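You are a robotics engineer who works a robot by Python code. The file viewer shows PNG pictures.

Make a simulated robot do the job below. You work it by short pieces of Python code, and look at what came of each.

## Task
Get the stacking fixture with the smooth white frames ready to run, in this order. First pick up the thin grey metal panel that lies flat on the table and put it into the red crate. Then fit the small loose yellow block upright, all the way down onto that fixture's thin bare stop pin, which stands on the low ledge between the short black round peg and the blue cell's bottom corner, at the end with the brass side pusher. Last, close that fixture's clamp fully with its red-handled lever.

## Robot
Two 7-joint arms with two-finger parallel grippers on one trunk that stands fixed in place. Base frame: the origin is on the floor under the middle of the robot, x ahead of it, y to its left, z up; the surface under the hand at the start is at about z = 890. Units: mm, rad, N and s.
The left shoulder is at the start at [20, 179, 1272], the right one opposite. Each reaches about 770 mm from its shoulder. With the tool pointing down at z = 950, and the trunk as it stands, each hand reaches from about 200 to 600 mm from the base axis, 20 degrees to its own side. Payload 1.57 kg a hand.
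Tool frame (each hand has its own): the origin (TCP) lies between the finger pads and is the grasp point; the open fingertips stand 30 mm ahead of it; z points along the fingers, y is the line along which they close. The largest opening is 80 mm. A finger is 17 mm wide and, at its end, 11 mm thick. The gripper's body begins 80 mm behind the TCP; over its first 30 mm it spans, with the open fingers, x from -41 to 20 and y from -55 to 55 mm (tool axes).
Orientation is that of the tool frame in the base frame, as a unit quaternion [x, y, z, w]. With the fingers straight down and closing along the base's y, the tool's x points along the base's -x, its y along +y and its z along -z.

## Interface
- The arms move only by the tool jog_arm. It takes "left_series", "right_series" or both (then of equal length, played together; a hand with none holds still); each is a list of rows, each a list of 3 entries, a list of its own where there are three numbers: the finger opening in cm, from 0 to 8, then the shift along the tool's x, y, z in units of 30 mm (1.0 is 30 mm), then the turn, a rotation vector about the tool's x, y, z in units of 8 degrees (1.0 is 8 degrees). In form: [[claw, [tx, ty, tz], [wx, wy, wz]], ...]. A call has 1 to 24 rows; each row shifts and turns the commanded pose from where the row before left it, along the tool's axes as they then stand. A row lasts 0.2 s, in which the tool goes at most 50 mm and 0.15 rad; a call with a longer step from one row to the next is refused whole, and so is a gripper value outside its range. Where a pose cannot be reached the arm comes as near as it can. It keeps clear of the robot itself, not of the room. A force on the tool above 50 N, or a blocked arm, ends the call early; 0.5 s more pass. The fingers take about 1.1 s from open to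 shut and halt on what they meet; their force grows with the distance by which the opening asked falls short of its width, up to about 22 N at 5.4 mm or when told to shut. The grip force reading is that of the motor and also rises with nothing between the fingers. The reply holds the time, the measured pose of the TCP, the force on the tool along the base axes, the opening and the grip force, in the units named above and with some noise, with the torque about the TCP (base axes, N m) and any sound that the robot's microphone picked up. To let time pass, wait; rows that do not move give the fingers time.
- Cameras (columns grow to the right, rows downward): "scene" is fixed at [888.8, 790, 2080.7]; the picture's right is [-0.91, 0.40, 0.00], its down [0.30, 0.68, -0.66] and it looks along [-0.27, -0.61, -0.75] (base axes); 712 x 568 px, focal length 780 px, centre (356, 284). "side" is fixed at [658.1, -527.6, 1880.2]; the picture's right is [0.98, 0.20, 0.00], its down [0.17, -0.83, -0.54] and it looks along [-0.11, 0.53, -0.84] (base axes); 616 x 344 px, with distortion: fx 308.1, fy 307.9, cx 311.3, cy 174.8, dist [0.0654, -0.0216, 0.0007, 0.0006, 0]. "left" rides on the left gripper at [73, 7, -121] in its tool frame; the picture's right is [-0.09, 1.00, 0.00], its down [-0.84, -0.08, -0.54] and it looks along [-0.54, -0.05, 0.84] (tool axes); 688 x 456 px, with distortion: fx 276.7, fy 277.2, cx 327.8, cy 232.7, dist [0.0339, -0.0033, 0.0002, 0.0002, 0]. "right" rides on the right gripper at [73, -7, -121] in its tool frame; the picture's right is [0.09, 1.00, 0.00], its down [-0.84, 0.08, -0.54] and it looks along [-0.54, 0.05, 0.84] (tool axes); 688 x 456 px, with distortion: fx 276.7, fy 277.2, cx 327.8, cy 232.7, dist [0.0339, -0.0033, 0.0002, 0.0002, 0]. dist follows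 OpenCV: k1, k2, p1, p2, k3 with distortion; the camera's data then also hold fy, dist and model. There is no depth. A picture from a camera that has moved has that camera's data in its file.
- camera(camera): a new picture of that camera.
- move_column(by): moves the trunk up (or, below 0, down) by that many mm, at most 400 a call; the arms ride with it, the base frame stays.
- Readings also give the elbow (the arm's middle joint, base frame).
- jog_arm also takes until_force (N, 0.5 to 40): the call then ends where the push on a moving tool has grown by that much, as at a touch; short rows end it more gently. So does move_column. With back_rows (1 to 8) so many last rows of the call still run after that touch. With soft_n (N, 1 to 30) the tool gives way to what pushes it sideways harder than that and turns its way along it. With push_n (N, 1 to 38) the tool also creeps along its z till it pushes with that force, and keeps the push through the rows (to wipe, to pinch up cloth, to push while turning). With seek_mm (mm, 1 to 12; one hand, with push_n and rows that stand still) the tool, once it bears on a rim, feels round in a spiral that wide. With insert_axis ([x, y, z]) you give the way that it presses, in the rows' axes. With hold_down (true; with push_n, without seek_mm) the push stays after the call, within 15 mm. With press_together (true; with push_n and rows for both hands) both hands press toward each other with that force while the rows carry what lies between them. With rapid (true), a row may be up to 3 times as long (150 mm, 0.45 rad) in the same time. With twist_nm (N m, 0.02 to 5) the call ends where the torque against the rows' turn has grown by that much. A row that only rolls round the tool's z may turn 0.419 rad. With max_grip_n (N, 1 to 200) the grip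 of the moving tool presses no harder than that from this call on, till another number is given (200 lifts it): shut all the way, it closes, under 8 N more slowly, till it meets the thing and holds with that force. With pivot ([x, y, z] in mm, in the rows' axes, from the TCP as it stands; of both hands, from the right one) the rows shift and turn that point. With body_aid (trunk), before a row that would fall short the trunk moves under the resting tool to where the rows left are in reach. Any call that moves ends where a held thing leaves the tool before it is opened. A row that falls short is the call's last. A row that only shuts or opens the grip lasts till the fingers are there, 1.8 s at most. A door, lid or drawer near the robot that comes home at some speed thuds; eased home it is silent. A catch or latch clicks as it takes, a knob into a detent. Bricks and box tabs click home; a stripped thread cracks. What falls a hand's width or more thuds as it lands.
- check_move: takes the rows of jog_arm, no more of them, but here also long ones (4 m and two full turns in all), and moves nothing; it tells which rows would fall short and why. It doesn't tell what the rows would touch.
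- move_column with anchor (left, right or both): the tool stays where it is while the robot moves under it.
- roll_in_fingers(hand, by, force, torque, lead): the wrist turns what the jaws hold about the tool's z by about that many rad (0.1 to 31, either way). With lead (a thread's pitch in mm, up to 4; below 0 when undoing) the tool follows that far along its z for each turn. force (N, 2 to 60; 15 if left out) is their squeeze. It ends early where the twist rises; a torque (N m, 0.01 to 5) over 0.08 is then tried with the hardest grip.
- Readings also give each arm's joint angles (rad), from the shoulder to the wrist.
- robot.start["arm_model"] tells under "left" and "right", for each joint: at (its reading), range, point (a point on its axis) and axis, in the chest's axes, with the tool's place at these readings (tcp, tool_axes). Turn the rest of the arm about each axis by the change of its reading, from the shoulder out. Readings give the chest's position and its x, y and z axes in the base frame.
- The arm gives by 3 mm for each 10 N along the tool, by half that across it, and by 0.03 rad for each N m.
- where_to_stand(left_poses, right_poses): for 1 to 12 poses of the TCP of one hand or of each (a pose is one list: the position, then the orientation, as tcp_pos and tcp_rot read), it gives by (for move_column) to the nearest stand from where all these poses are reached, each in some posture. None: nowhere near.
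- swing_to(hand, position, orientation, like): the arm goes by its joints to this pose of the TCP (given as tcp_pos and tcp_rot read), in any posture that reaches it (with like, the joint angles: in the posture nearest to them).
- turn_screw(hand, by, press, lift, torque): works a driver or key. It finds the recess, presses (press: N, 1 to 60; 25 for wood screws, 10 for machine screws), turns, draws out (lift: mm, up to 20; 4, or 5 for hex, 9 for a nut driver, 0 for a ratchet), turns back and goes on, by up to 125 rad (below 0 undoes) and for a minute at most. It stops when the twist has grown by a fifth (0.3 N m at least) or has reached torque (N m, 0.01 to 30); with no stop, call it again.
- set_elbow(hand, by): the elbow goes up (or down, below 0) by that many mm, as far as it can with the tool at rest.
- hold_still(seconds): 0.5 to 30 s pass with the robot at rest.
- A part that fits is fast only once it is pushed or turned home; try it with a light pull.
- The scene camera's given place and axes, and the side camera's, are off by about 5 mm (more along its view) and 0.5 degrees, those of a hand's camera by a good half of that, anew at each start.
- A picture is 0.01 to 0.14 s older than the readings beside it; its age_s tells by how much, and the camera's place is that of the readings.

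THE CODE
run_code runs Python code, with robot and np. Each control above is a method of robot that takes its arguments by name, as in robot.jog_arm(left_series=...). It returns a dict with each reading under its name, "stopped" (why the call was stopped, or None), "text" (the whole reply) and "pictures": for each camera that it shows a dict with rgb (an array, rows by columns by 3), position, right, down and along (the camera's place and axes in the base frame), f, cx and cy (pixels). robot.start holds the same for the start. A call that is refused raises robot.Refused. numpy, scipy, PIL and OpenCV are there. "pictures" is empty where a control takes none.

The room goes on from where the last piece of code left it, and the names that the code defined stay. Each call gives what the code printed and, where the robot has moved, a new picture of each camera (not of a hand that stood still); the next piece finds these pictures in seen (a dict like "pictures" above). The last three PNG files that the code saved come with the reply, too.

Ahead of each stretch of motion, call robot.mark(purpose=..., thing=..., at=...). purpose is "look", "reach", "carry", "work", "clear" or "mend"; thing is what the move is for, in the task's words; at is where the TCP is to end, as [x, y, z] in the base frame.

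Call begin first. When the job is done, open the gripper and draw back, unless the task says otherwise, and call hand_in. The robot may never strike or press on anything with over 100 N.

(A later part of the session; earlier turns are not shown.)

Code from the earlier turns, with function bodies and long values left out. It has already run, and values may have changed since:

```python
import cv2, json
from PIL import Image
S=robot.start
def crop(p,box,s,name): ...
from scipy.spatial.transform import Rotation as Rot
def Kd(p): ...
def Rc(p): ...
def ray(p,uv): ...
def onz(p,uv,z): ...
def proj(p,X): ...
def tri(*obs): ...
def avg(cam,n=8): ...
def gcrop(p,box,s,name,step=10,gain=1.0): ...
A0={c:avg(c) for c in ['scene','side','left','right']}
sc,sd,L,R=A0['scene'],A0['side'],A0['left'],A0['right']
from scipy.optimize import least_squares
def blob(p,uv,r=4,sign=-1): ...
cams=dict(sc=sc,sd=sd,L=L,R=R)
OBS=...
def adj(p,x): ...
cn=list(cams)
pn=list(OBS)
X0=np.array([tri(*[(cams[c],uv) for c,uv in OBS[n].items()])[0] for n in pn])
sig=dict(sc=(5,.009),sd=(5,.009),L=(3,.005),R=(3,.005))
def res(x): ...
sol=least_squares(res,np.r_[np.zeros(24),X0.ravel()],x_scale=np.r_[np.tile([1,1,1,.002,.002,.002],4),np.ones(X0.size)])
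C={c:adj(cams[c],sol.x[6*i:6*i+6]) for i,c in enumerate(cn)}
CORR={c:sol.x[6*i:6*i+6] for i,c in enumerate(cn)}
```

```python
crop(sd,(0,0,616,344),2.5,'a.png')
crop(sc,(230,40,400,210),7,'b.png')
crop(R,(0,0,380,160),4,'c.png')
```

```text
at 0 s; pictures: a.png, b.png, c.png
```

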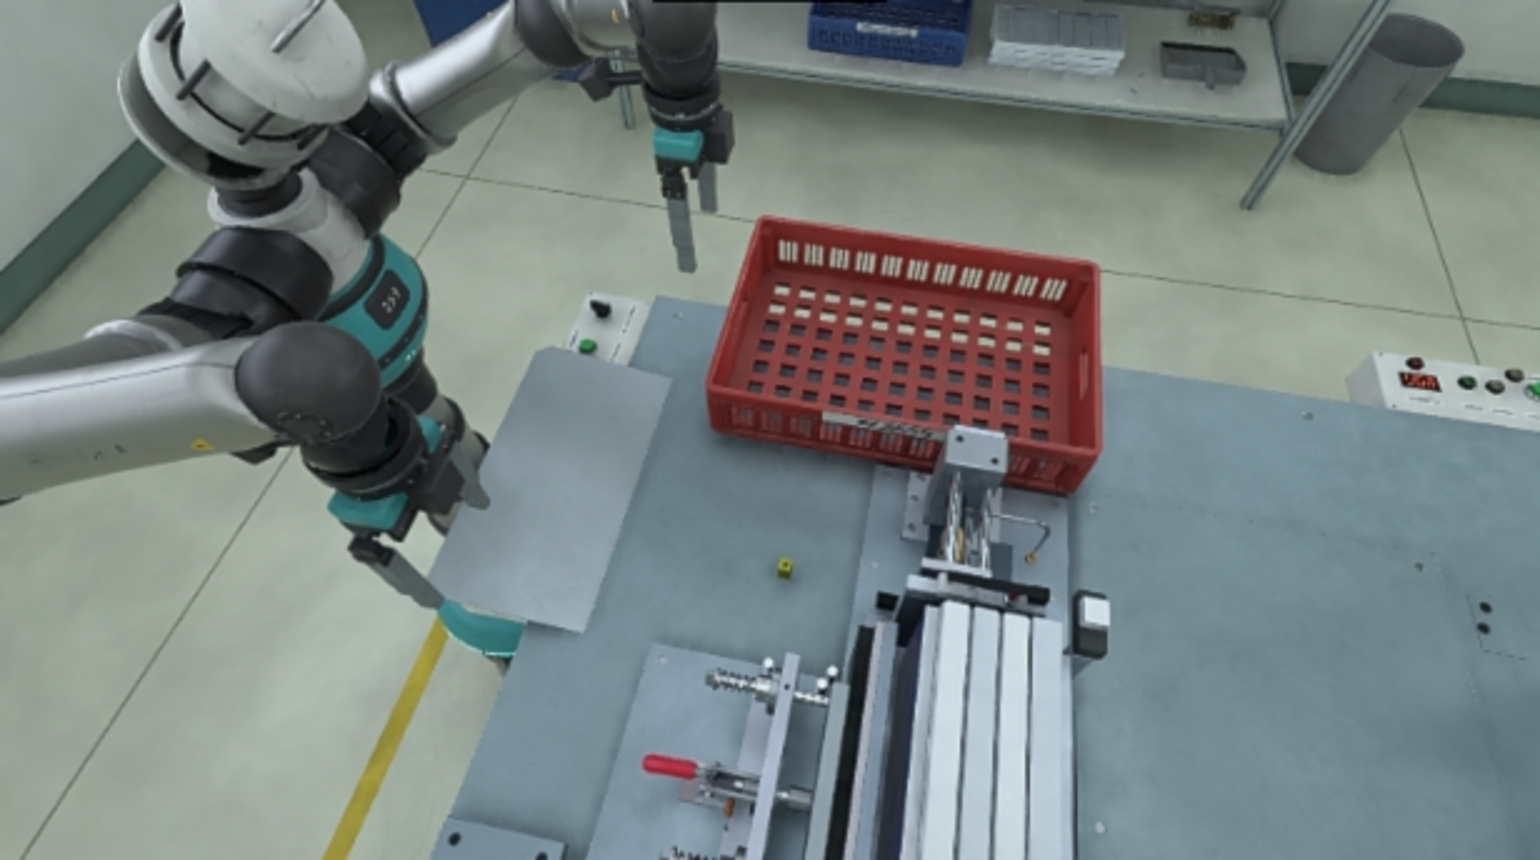

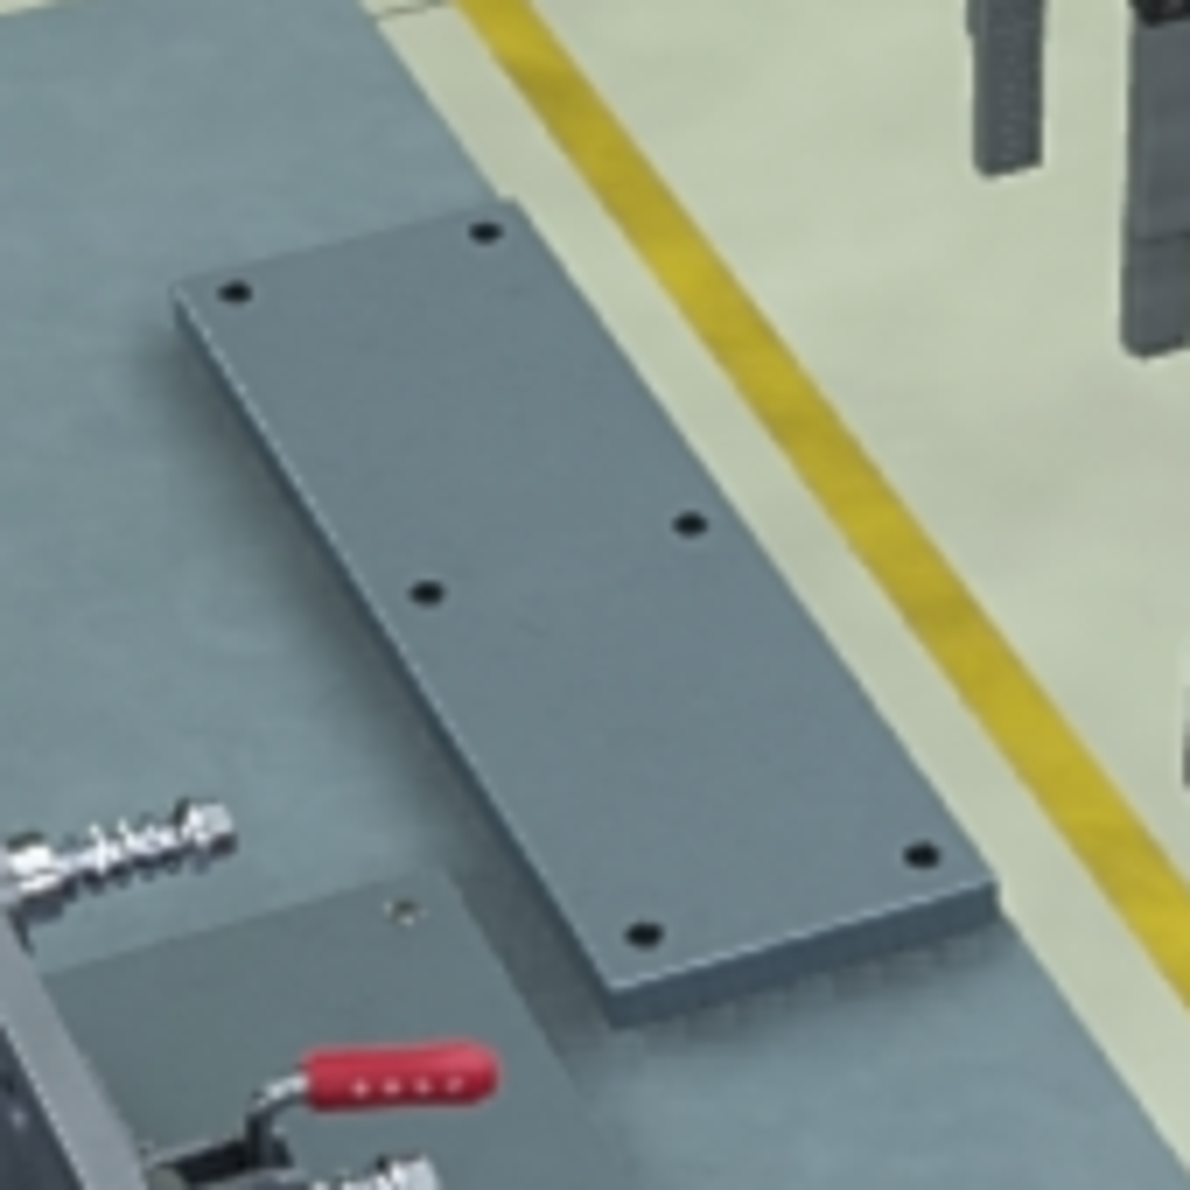

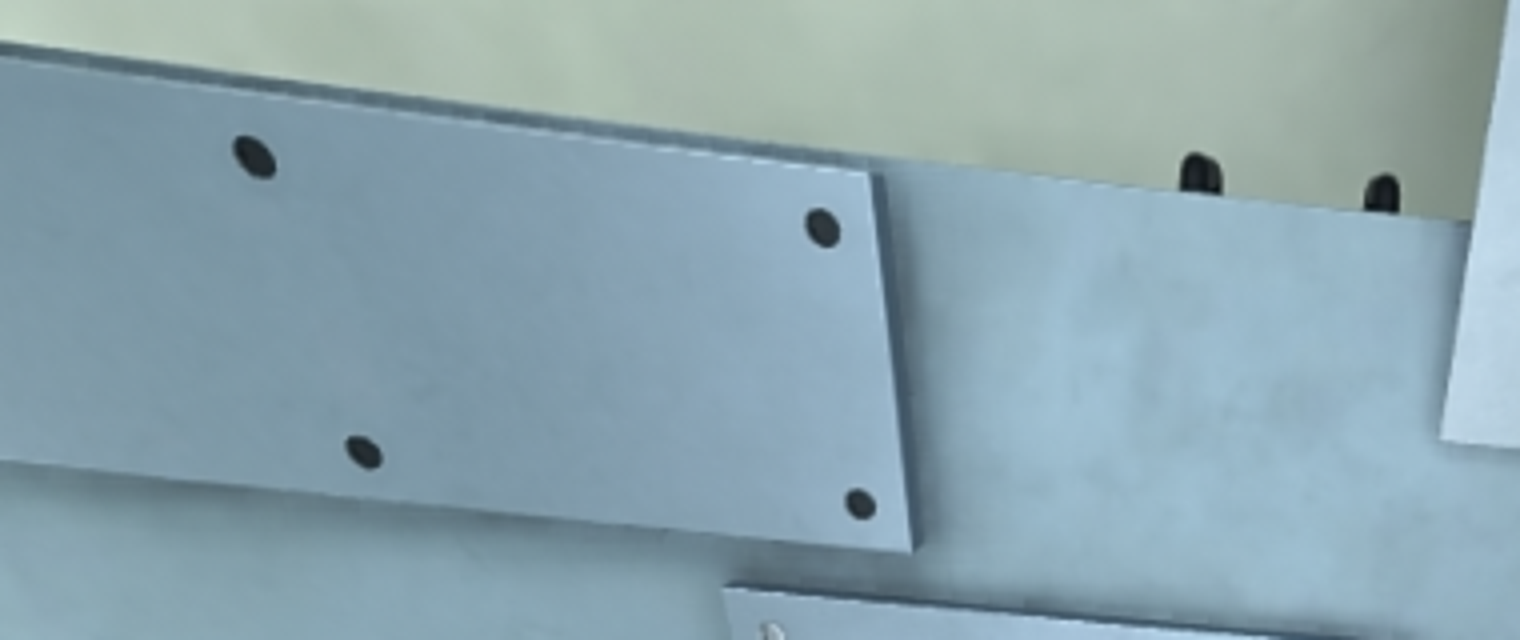

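```python
sc,sd,L,R=C['sc'],C['sd'],C['L'],C['R']
print('rim near-right',tri((sc,(425,337)),(sd,(282.5,154.5)),(L,(332,97)),(R,(558,190))))
print('rim near-left',tri((sc,(534,506)),(sd,(303,86)),(L,(594,68))))
print('rim far-right',tri((sc,(122,443)),(sd,(439.5,179.5)),(L,(350,336))))
print('rim far-left',onz(sd,(438.5,105),1010))
print('floor hole NR',tri((sc,(409.5,399)),(L,(358.5,115.5))))
print('floor hole FR',tri((sc,(171,490)),(L,(363.5,289))))
print('box corner',tri((sc,(626,427)),(sd,(234.5,116))))
print('box corner2',tri((sc,(573,450)),(sd,(259.5,120.8))))
print('sel',tri((sc,(593,406)),(sd,(239.5,122.5))))
print('lever tip',tri((sc,(299,192.5)),(sd,(257.5,304.5)),(L,(55,158)),(R,(271.5,195))))
print('lever red base',tri((sc,(273.5,193.5)),(sd,(277.5,307)),(L,(67,191)),(R,(271,227))))
print('peg end',tri((sc,(236,318)),(sd,(350.5,239)),(R,(381.5,285))))
print('c4',onz(sc,(477,208),931),onz(sc,(466,206),928))
gcrop(L,(0,130,230,310),6,'a.png')
gcrop(R,(320,240,440,340),10,'b.png')
gcrop(sc,(190,260,320,350),10,'c.png')
```

```text
rim near-right (array([431.2,  74.4, 998.6]), [3.2, 6.8, 0.8, 6.9])
rim near-left (array([ 432.6,  423.1, 1011.8]), [2.8, 2.2, 0.8])
rim far-right (array([ 963.2,   76.6, 1013.6]), [0.4, 2.9, 2.9])
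rim far-left [ 965.8  427.4 1010. ]
floor hole NR (array([479.9, 120.8, 900.7]), [1.5, 1.5])
floor hole FR (array([917.1, 121.2, 901.5]), [0.2, 0.2])
box corner (array([149.9, 316.9, 884.3]), [1.5, 1.5])
box corner2 (array([260.9, 316.4, 881.1]), [0.9, 0.9])
sel (array([192.6, 267.6, 907.6]), [0.3, 0.3])
lever tip (array([ 487.9, -403.1,  970.3]), [0.9, 1.7, 1.9, 0.5])
lever red base (array([ 543.6, -401.9,  987.8]), [0.1, 0.4, 0.9, 0.9])
peg end (array([ 713.1, -154.5,  938.1]), [1.2, 0.4, 1.5])
c4 [ 138.8 -243.   931. ] [ 155.5 -261.   928. ]
at 0 s; pictures: a.png, b.png, c.png
```

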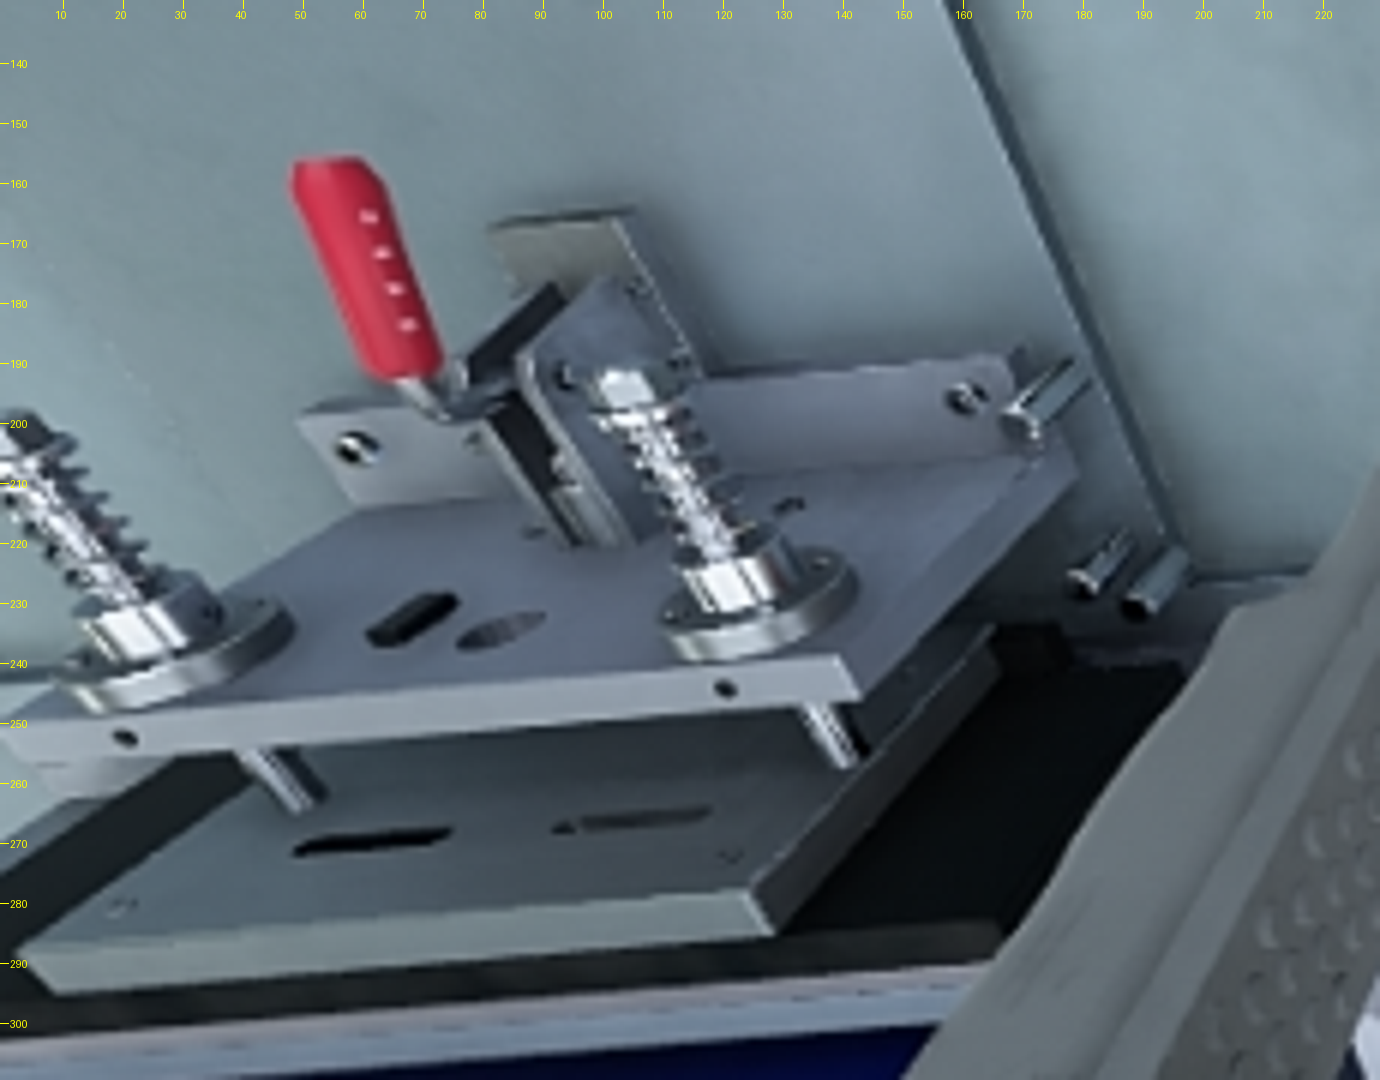

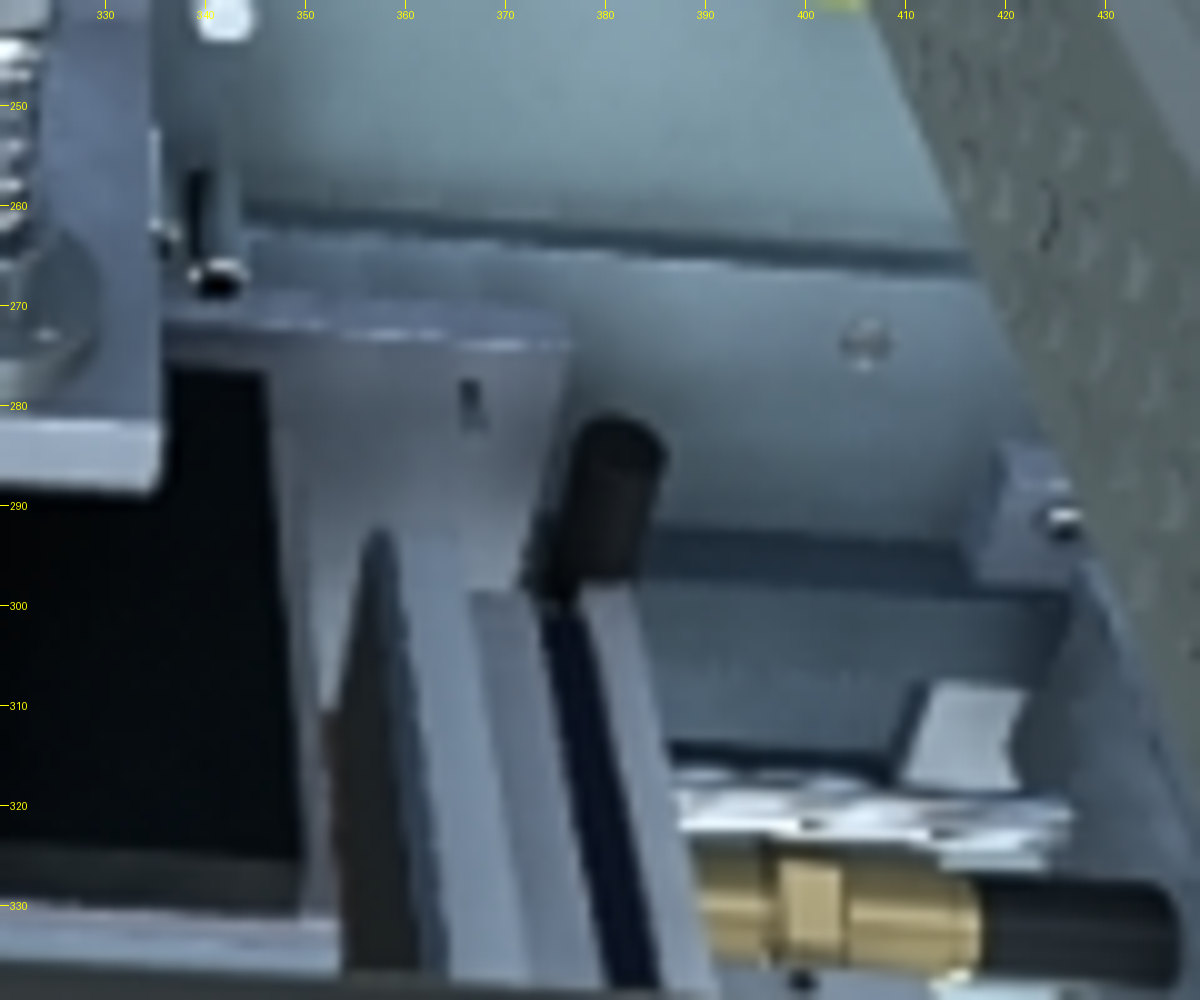

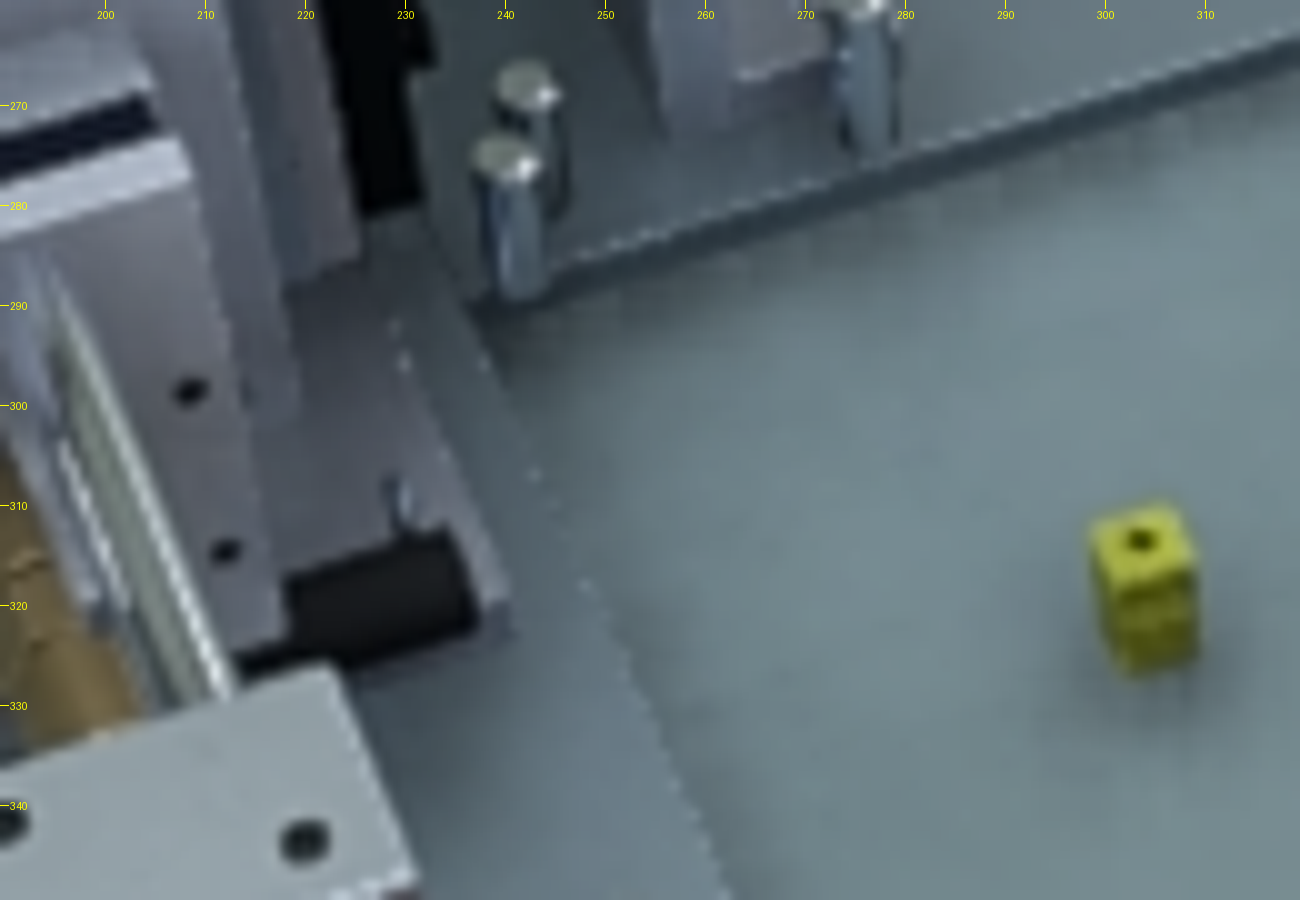

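```python
from PIL import ImageDraw
def pose(r,h): return np.array(r[h+'_tcp_pos'],float),Rot.from_quat(r[h+'_tcp_rot']).as_matrix()
def overlay(p,box,s,name,lines=[],pts=[],gain=1.0):
    a=p['rgb']
    if gain!=1: a=np.clip(255*(a/255.)**gain,0,255).astype(np.uint8)
    im=Image.fromarray(a).crop(box);im=im.resize((int(im.width*s),int(im.height*s)),Image.BICUBIC);d=ImageDraw.Draw(im)
    f=lambda X:[tuple((q+0.5-np.array(box[:2]))*s) for q in np.atleast_2d(proj(p,X))]
    for l in lines: d.line(f(l),fill=(255,0,255),width=1)
    for X in pts:
        u,v=f(X)[0];d.ellipse([u-2,v-2,u+2,v+2],outline=(255,0,0))
    im.save(name)
def boxl(lo,hi,p=np.zeros(3),M=np.eye(3)):
    import itertools
    c=[np.array(k,float) for k in itertools.product(*zip(lo,hi))]
    return [[p+M@a,p+M@b] for i,a in enumerate(c) for b in c[i+1:] if (a!=b).sum()==1]
pl,Ml=pose(S,'left');pr,Mr=pose(S,'right')
ls=lambda p,M:boxl((-41,-55,-110),(20,55,-80),p,M)+boxl((-8.5,40,-80),(8.5,51,30),p,M)+boxl((-8.5,-51,-80),(8.5,-40,30),p,M)
overlay(sc,(380,30,500,250),5,'a.png',ls(pl,Ml),[pl+Ml@[73,7,-121],pl+Ml@[0,0,-210]],0.7)
overlay(sd,(215,0,315,120),9,'b.png',ls(pl,Ml),[pl+Ml@[73,7,-121],pl+Ml@[0,0,-210]],0.7)
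overlay(sd,(80,115,215,255),8,'c.png',ls(pr,Mr),[pr+Mr@[73,-7,-121],pr+Mr@[0,0,-210]],0.7)
for nm,uv in dict(lamp1=(575,367),lamp2=(565,356),lamp3=(552,361)).items(): print(nm,onz(sc,uv,893))
```

```text
lamp1 [164.5 176.4 893. ]
lamp2 [167.1 147.5 893. ]
lamp3 [196.1 147.4 893. ]
at 0 s; pictures: a.png, b.png, c.png
```

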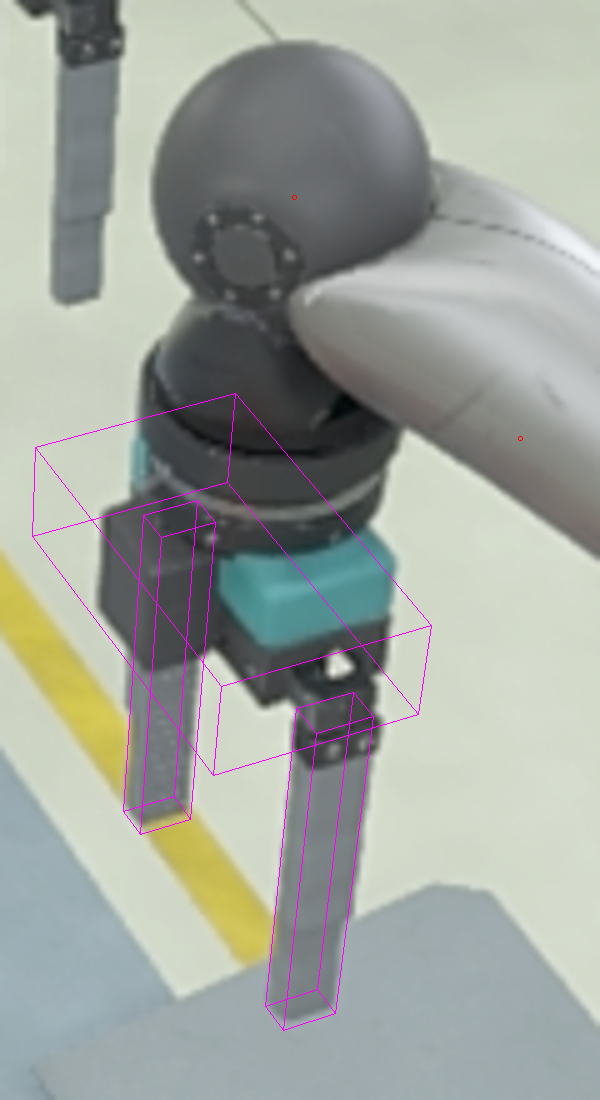

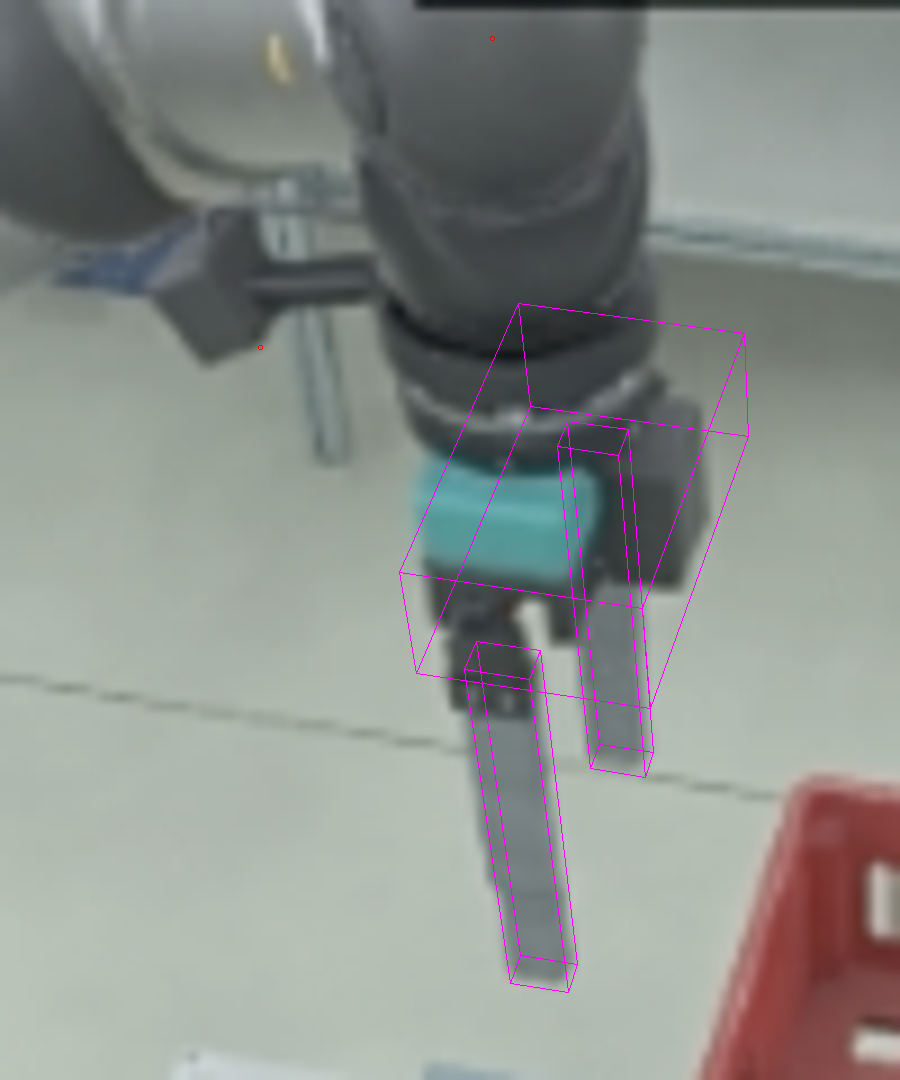

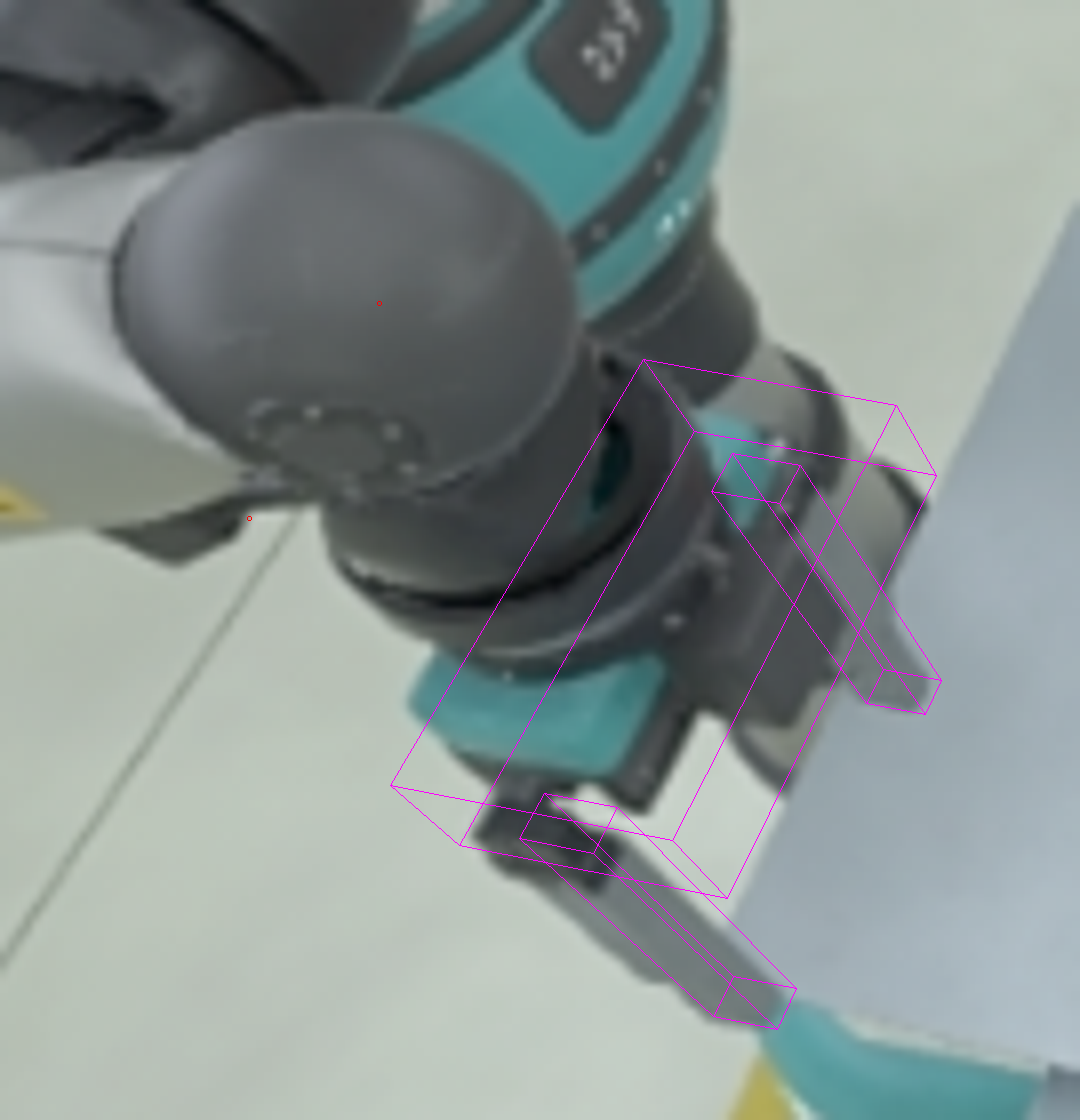

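```python
from scipy.spatial.transform import Slerp, RotationSpline
from scipy.interpolate import CubicSpline, PchipInterpolator
AM=S['arm_model']
def unit(v): v=np.array(v,float); return v/np.linalg.norm(v)
def fk(h,q,cz=1272.8):
    m=AM[h];T=np.eye(4);pts=[]
    for i in range(7):
        a=unit(m['axis'][i]);c=np.array(m['point'][i]);pts.append(T[:3,:3]@c+T[:3,3])
        Rr=Rot.from_rotvec(a*(q[i]-m['at'][i])).as_matrix();E=np.eye(4);E[:3,:3]=Rr;E[:3,3]=c-Rr@c;T=T@E
    off=np.array([0,0,cz])
    return T[:3,:3]@np.array(m['tcp'])+T[:3,3]+off,T[:3,:3]@np.array(m['tool_axes']).T,np.array(pts)+off
def ik(h,p,M,q0,cz=1272.8,w=2.0):
    lo,hi=np.array(AM[h]['range']).T;q0=np.clip(q0,lo+1e-3,hi-1e-3)
    def f(q):
        a,B,_=fk(h,q,cz);return np.r_[a-p,300*Rot.from_matrix(M.T@B).as_rotvec(),w*(q-q0),0.8*((q-(lo+hi)/2)/((hi-lo)/2))**3]
    s=least_squares(f,q0,bounds=(lo,hi));return s.x,np.linalg.norm(s.fun[:6])
def frame(z,y):
    z=unit(z);y=unit(np.array(y)-np.dot(y,z)*z);return np.stack([np.cross(y,z),y,z],1)
def rv(ax,deg): return Rot.from_rotvec(unit(ax)*np.radians(deg)).as_matrix()
def torows(p,M,seq):
    rows=[]
    for (g,p2,M2) in seq:
        rows.append([float(np.clip(g,0,8)),(M.T@(p2-p)/30).tolist(),(np.degrees(Rot.from_matrix(M.T@M2).as_rotvec())/8).tolist()]);p,M=p2,M2
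    return rows
def path(way,step=40,ang=0.13,ease=True,n=None):
    # way: [(g,p,M),...] starting with the present pose; smooth curve through them
    G=np.array([w[0] for w in way],float);Pp=np.array([w[1] for w in way],float);Rs=Rot.from_matrix([w[2] for w in way])
    d=[max(np.linalg.norm(Pp[i+1]-Pp[i])/step,(Rs[i].inv()*Rs[i+1]).magnitude()/ang,1e-3) for i in range(len(way)-1)]
    t=np.r_[0,np.cumsum(d)];fp=PchipInterpolator(t,Pp);fr=Slerp(t,Rs)
    N=n or max(1,int(np.ceil(t[-1])))
    while True:
        w=np.ones(N)
        if ease and N>=4: w[0]=0.6;w[-1]=0.45;w[-2]=0.85
        s=np.clip(np.r_[0,np.cumsum(w)]/w.sum()*t[-1],0,t[-1]);pp=fp(s);rr=fr(s)
        if np.linalg.norm(np.diff(pp,axis=0),axis=1).max()<=min(49,step*1.2) and (rr[:-1].inv()*rr[1:]).magnitude().max()<=min(0.148,ang*1.15): break
        N+=1
    return [(np.interp(s[i],t,G),pp[i],rr[i].as_matrix()) for i in range(1,N+1)]
def PQ(p,M): return list(map(float,p))+Rot.from_matrix(M).as_quat().tolist()
# panel frame
PX=dict(zip(pn,sol.x[24:].reshape(-1,3)))
pts=np.array([PX[k] for k in ['c1','c2','c3a','c3b']]);nrm=np.linalg.svd(pts-pts.mean(0))[2][2];nrm*=np.sign(nrm[2])
pa=unit(PX['c1']-PX['c2']);pa=unit(pa-nrm*(pa@nrm));pb=np.cross(nrm,pa)
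print(nrm.round(3).tolist(),pa.round(3).tolist(),pb.round(3).tolist(),[( (PX[k]-PX['c2'])@pa,(PX[k]-PX['c2'])@pb) for k in ['c1','c3a','c3b']])
yaw=np.radians(26);zg=pa*np.cos(yaw)+pb*np.sin(yaw);Mg=frame(zg,-nrm)
E=PX['c3a']+pb*1-nrm*1
pg=E+zg*42;ppre=E-zg*60
print(pg,ppre)
Mv=Slerp([0,1],Rot.from_matrix([Ml,Mg]))([0.55,0.9]).as_matrix()
seq=path([(8,pl,Ml),(5,np.array([290,235,1130.]),Mv[0]),(3,np.array([150,235,990.]),Mv[1]),(2.6,ppre,Mg)],step=38)
print(len(seq));q=np.array(S['left_joint angles'])
for g,p,M in seq:
    q,e=ik('left',p,M,q);print(p,q.round(2).tolist(),round(e,1),fk('left',q)[2][3])
print(robot.check_move(left_series=torows(pl,Ml,seq+[(2.6,pg,Mg)]))['text'])
```

```text
[0.173, -0.002, 0.985] [0.005, -1.0, -0.003] [0.985, 0.005, -0.173] [(np.float64(419.81374337666324), np.float64(-2.72202697817783e-16)), (np.float64(1.2649833346696007), np.float64(-196.86846617556657)), (np.float64(18.211607527966137), np.float64(-214.02915143836768))]
[170.5 120.8 923.3] [126.1 212.3 931.3]
16
[ 441.5   83.4 1312.8] [2.06, 0.4, -1.49, 1.19, -1.19, 1.93, -2.22] 0.0 [ 264.9  267.4 1406.3]
[ 424.2  116.3 1289.3] [2.02, 0.63, -1.48, 1.45, -1.15, 1.81, -2.16] 0.0 [ 245.7  327.2 1385.7]
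[ 405.7  146.7 1265.3] [1.98, 0.83, -1.47, 1.64, -1.12, 1.7, -2.14] 0.0 [ 217.5  376.  1361.3]
[ 386.2  173.8 1241. ] [1.92, 1.03, -1.46, 1.8, -1.1, 1.6, -2.15] 0.0 [ 181.7  414.8 1335.7]
[ 365.6  197.  1216.3] [1.86, 1.22, -1.46, 1.93, -1.07, 1.49, -2.2] 0.0 [ 139.6  443.3 1311.7]
[ 344.2  215.3 1191.2] [1.79, 1.4, -1.48, 2.03, -1.04, 1.37, -2.28] 0.0 [  93.6  461.7 1292.1]
[ 322.   228.1 1165.8] [1.73, 1.57, -1.53, 2.11, -0.99, 1.25, -2.4] 0.0 [  47.3  470.4 1278.5]
[ 299.2  234.4 1140.2] [1.68, 1.72, -1.61, 2.18, -0.93, 1.12, -2.54] 0.0 [   4.6  471.3 1269.9]
[ 274.7  235.  1114.3] [1.65, 1.85, -1.74, 2.24, -0.86, 1.01, -2.7] 0.0 [ -33.   466.8 1263.9]
[ 245.8  235.  1088.5] [1.66, 1.98, -1.91, 2.27, -0.79, 0.94, -2.89] 0.0 [ -69.6  457.2 1255.7]
[ 215.1  235.  1062.2] [1.86, 2.16, -2.19, 2.27, -0.82, 1.01, -3.0] 0.0 [-111.4  434.4 1216. ]
[ 185.7  235.  1035. ] [2.13, 2.46, -2.37, 2.21, -0.97, 1.26, -3.0] 0.0 [-150.7  377.9 1142.5]
[ 160.7  235.  1006.4] [2.2, 2.57, -2.43, 2.14, -0.99, 1.36, -3.0] 24.6 [-157.   353.3 1118.1]
[142.6 232.6 975.7] [2.22, 2.57, -2.5, 2.08, -0.97, 1.36, -3.0] 57.2 [-153.9  351.9 1113.1]
[131.  220.1 947. ] [2.22, 2.57, -2.57, 2.05, -0.97, 1.33, -3.0] 83.1 [-154.2  350.7 1112.1]
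[126.1 212.3 931.3] [2.2, 2.57, -2.57, 2.04, -0.96, 1.33, -3.0] 98.6 [-156.7  350.7 1114.7]
left hand would fall short: row 13, 14, 15, 16, 17 (row 13: joint 2, 7 at its end (1 is at the shoulder); short by 23.0 mm and 0.07 rad; another posture of the arm reaches the last pose; with body_aid the robot looks for a place from which the rows are in reach)
at 0 s; pictures: scene, side
```

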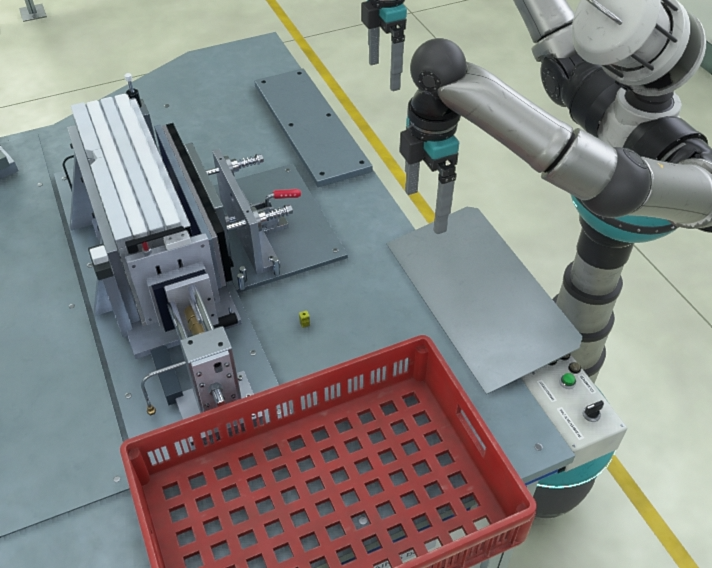

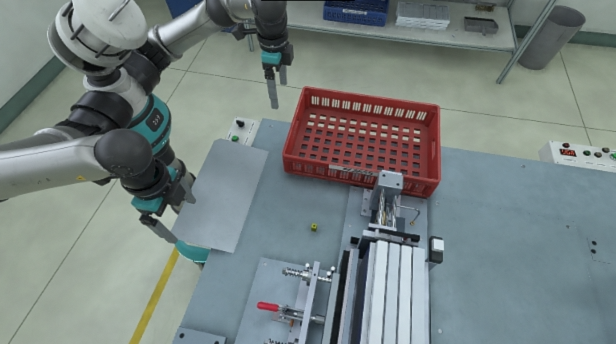

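```python
rng=np.random.default_rng(0)
def postures(h,p,M,cz=1272.8,n=40):
    lo,hi=np.array(AM[h]['range']).T;out=[]
    for i in range(n):
        q=rng.uniform(lo,hi);q,e=ik(h,p,M,q,cz,w=0.0)
        if e<1 and not any(np.abs(q-o).max()<0.2 for o in out): out.append(q)
    return out
# panel frame: origin c2, axes pa (long), pb, nrm
Fp=np.stack([pa,pb,nrm],1);Op=PX['c2']-nrm*1
print(np.linalg.det(Fp))
rel_p=Fp.T@(pg-Op);rel_M=Fp.T@Mg
corn=np.array([[0,0,0],[420,0,0],[420,-197,0],[402,-214,0],[18,-214,0],[0,-197,0.]])
def hand_from_panel(O,F): return O+F@rel_p,F@rel_M
Fe=rv([0,0,1],-4)@rv([0,1,0],19);Oe=np.array([935,365,900.])-Fe@corn[1]
pe,Me=hand_from_panel(Oe,Fe);print(pe,Oe+corn@Fe.T)
for q in postures('left',pg,Mg):
    print('grasp',q.round(2).tolist(),fk('left',q)[2][3])
    for g,p,M in path([(0,pg,Mg),(0,pg+[40,30,150],Mg),(0,np.array([400,240,1130.]),rv([0,0,1],70)@Mg),(0,pe,Me)],step=45)[1::2]:
        q,e=ik('left',p,M,q);print('   ',p,q.round(2).tolist(),round(e,1),fk('left',q)[2][3])
```

```text
1.0
[ 563.2  213.1 1024. ] [[ 538.8  392.7 1036.7]
 [ 935.   365.   900. ]
 [ 921.3  168.5  900. ]
 [ 903.1  152.7  905.9]
 [ 540.9  178.  1030.9]
 [ 525.1  196.2 1036.7]]
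grasp [-0.05, 1.28, -1.3, 1.95, 0.5, 0.8, 1.61] [  21.8  450.4 1163. ]
    [184.3 132.4 997.9] [-0.02, 1.52, -1.27, 2.21, 0.59, 0.76, 1.62] 0.0 [  27.6  468.7 1231. ]
    [ 205.2  147.4 1066.5] [0.04, 1.76, -1.2, 2.37, 0.65, 0.78, 1.73] 0.0 [  29.   470.2 1301.6]
    [ 230.4  164.6 1088.3] [0.11, 1.84, -1.26, 2.45, 0.91, 0.8, 1.57] 0.0 [  23.1  467.2 1324.4]
    [ 259.3  185.8 1104.2] [0.18, 1.87, -1.31, 2.51, 1.23, 0.84, 1.36] 2.5 [  16.6  465.4 1333.1]
    [ 292.2  207.4 1116.4] [0.3, 1.83, -1.35, 2.51, 1.51, 0.86, 1.2] 16.1 [  12.   467.8 1320.1]
    [ 329.3  225.8 1124.7] [0.47, 1.72, -1.39, 2.51, 1.89, 0.9, 0.92] 25.3 [  17.8  471.3 1288.6]
    [ 371.   237.6 1129.2] [0.65, 1.51, -1.4, 2.51, 2.32, 1.09, 0.55] 23.4 [  51.1  468.2 1239.8]
    [ 418.5  239.3 1126.6] [0.78, 1.29, -1.33, 2.51, 2.69, 1.36, 0.23] 0.0 [ 100.8  451.1 1201. ]
    [ 480.3  231.4 1090.1] [0.86, 1.04, -1.32, 2.24, 2.84, 1.42, 0.04] 0.0 [ 155.2  415.8 1166.2]
    [ 546.5  217.3 1037.3] [0.83, 0.75, -1.23, 1.84, 2.86, 1.38, -0.12] 0.0 [ 196.8  357.9 1123.1]
grasp [2.75, 1.92, 2.25, 1.95, 0.3, 0.75, 1.78] [  -8.8  445.8 1155.8]
    [184.3 132.4 997.9] [2.72, 1.63, 2.29, 2.21, 0.55, 0.75, 1.65] 0.0 [  20.8  468.5 1228.9]
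    [ 205.2  147.4 1066.5] [2.8, 1.33, 2.27, 2.37, 0.76, 0.85, 1.62] 0.0 [  53.1  467.3 1311.2]
    [ 230.4  164.6 1088.3] [2.83, 1.24, 2.22, 2.45, 1.02, 0.93, 1.46] 0.0 [  58.6  461.8 1337.9]
    [ 259.3  185.8 1104.2] [2.84, 1.19, 2.21, 2.51, 1.31, 1.02, 1.29] 2.5 [  61.9  458.1 1350.5]
    [ 292.2  207.4 1116.4] [2.8, 1.21, 2.31, 2.51, 1.57, 1.09, 1.19] 16.1 [  66.1  458.8 1345.5]
    [ 329.3  225.8 1124.7] [2.76, 1.31, 2.5, 2.51, 1.9, 1.09, 1.0] 25.3 [  62.9  464.9 1319. ]
    [ 371.   237.6 1129.2] [2.97, 1.65, 2.57, 2.51, 2.3, 1.04, 0.53] 24.0 [  36.4  468.1 1229.4]
    [ 418.5  239.3 1126.6] [2.97, 1.87, 2.57, 2.51, 2.34, 1.17, 0.26] 56.3 [  25.6  452.4 1168.3]
    [ 480.3  231.4 1090.1] [2.97, 2.23, 2.57, 2.37, 2.28, 1.14, -0.07] 107.5 [  10.4  400.7 1082. ]
    [ 546.5  217.3 1037.3] [2.97, 2.56, 2.57, 2.18, 2.16, 1.09, -0.31] 159.8 [  -0.4  325.9 1020.5]
grasp [0.31, 1.29, -1.73, 1.95, -2.49, -0.86, -1.65] [  48.9  450.7 1167.8]
    [184.3 132.4 997.9] [0.37, 1.52, -1.67, 2.21, -2.53, -0.77, -1.55] 0.0 [  32.7  468.7 1232.3]
    [ 205.2  147.4 1066.5] [0.41, 1.74, -1.52, 2.37, -2.57, -0.74, -1.33] 0.0 [  12.4  470.9 1293.8]
    [ 230.4  164.6 1088.3] [0.46, 1.82, -1.55, 2.45, -2.32, -0.73, -1.48] 0.0 [   0.5  468.3 1313.4]
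    [ 259.3  185.8 1104.2] [0.53, 1.86, -1.6, 2.51, -1.98, -0.74, -1.72] 2.4 [  -8.8  466.5 1320.2]
    [ 292.2  207.4 1116.4] [0.62, 1.82, -1.62, 2.51, -1.65, -0.77, -1.94] 16.1 [  -7.1  468.3 1308.4]
    [ 329.3  225.8 1124.7] [0.71, 1.71, -1.61, 2.51, -1.24, -0.86, -2.24] 25.3 [  10.1  471.4 1282.3]
    [ 371.   237.6 1129.2] [0.87, 1.51, -1.63, 2.51, -0.82, -1.1, -2.58] 23.4 [  53.8  468.2 1242.2]
    [ 418.5  239.3 1126.6] [0.99, 1.29, -1.55, 2.51, -0.45, -1.39, -2.86] 0.0 [ 109.6  451.5 1214.4]
    [ 480.3  231.4 1090.1] [1.07, 1.05, -1.56, 2.24, -0.27, -1.45, -2.99] 0.0 [ 169.1  417.6 1191.9]
    [ 546.5  217.3 1037.3] [1.17, 0.78, -1.67, 1.84, -0.14, -1.44, -3.0] 0.0 [ 227.9  363.5 1181.2]
grasp [-0.78, 0.23, 0.29, 1.95, 1.97, -1.29, -0.18] [-159.4  253.6 1054. ]
    [184.3 132.4 997.9] [-0.84, 0.29, 0.4, 2.21, 2.01, -1.24, 0.07] 0.0 [-167.4  272.6 1068.5]
    [ 205.2  147.4 1066.5] [-0.8, 0.38, 0.54, 2.37, 2.08, -1.2, 0.32] 0.0 [-153.9  301.  1071.5]
    [ 230.4  164.6 1088.3] [-0.79, 0.33, 0.62, 2.45, 2.02, -1.08, 0.45] 0.0 [-156.3  289.5 1067. ]
    [ 259.3  185.8 1104.2] [-0.77, 0.27, 0.65, 2.51, 1.87, -0.92, 0.61] 2.5 [-155.8  274.5 1059.3]
    [ 292.2  207.4 1116.4] [-0.68, 0.24, 0.62, 2.51, 1.65, -0.79, 0.78] 16.1 [-137.2  263.3 1040.8]
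    [ 329.3  225.8 1124.7] [-0.46, 0.06, 0.58, 2.51, 1.24, -0.84, 1.0] 25.3 [ -87.5  212.5 1002.7]
    [ 371.   237.6 1129.2] [-0.22, -0.21, 0.49, 2.51, 0.76, -0.92, 1.08] 23.5 [-18.4 131.3 986.7]
    [ 418.5  239.3 1126.6] [-0.06, -0.38, 0.33, 2.51, 0.22, -0.95, 1.19] 0.0 [ 30.9  80.7 997.5]
    [ 480.3  231.4 1090.1] [0.08, -0.4, 0.24, 2.24, -0.14, -0.84, 1.28] 0.0 [  69.3   72.8 1004.8]
    [ 546.5  217.3 1037.3] [0.24, -0.4, 0.22, 1.84, -0.54, -0.67, 1.52] 0.0 [ 110.9   71.2 1016.5]
grasp [2.86, 1.89, 2.12, 1.95, -2.77, -0.77, -1.42] [   1.8  447.8 1158.4]
    [184.3 132.4 997.9] [2.82, 1.63, 2.18, 2.21, -2.58, -0.75, -1.5] 0.0 [  22.7  468.5 1229.4]
    [ 205.2  147.4 1066.5] [2.86, 1.35, 2.22, 2.37, -2.4, -0.84, -1.5] 0.0 [  48.6  468.1 1309.3]
    [ 230.4  164.6 1088.3] [2.87, 1.25, 2.19, 2.45, -2.13, -0.91, -1.67] 0.0 [  54.3  462.7 1336.2]
    [ 259.3  185.8 1104.2] [2.87, 1.2, 2.19, 2.51, -1.84, -1.0, -1.85] 2.5 [  58.1  459.1 1349. ]
    [ 292.2  207.4 1116.4] [2.8, 1.21, 2.31, 2.51, -1.57, -1.09, -1.95] 16.1 [  65.6  459.  1345.1]
    [ 329.3  225.8 1124.7] [2.68, 1.28, 2.57, 2.51, -1.24, -1.13, -2.13] 25.3 [  71.9  462.5 1323.9]
    [ 371.   237.6 1129.2] [2.97, 1.66, 2.57, 2.51, -0.84, -1.04, -2.62] 24.0 [  36.4  468.  1229.1]
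    [ 418.5  239.3 1126.6] [2.97, 1.88, 2.57, 2.51, -0.81, -1.17, -2.88] 56.5 [  25.6  452.3 1168.1]
    [ 480.3  231.4 1090.1] [2.97, 2.04, 2.57, 2.36, -0.83, -1.1, -3.0] 110.2 [  18.2  432.4 1126.2]
    [ 546.5  217.3 1037.3] [2.97, 2.25, 2.57, 2.12, -0.98, -0.97, -3.0] 171.6 [   9.6  396.4 1077.1]
at 0 s; pictures: none, as the robot has not moved
```

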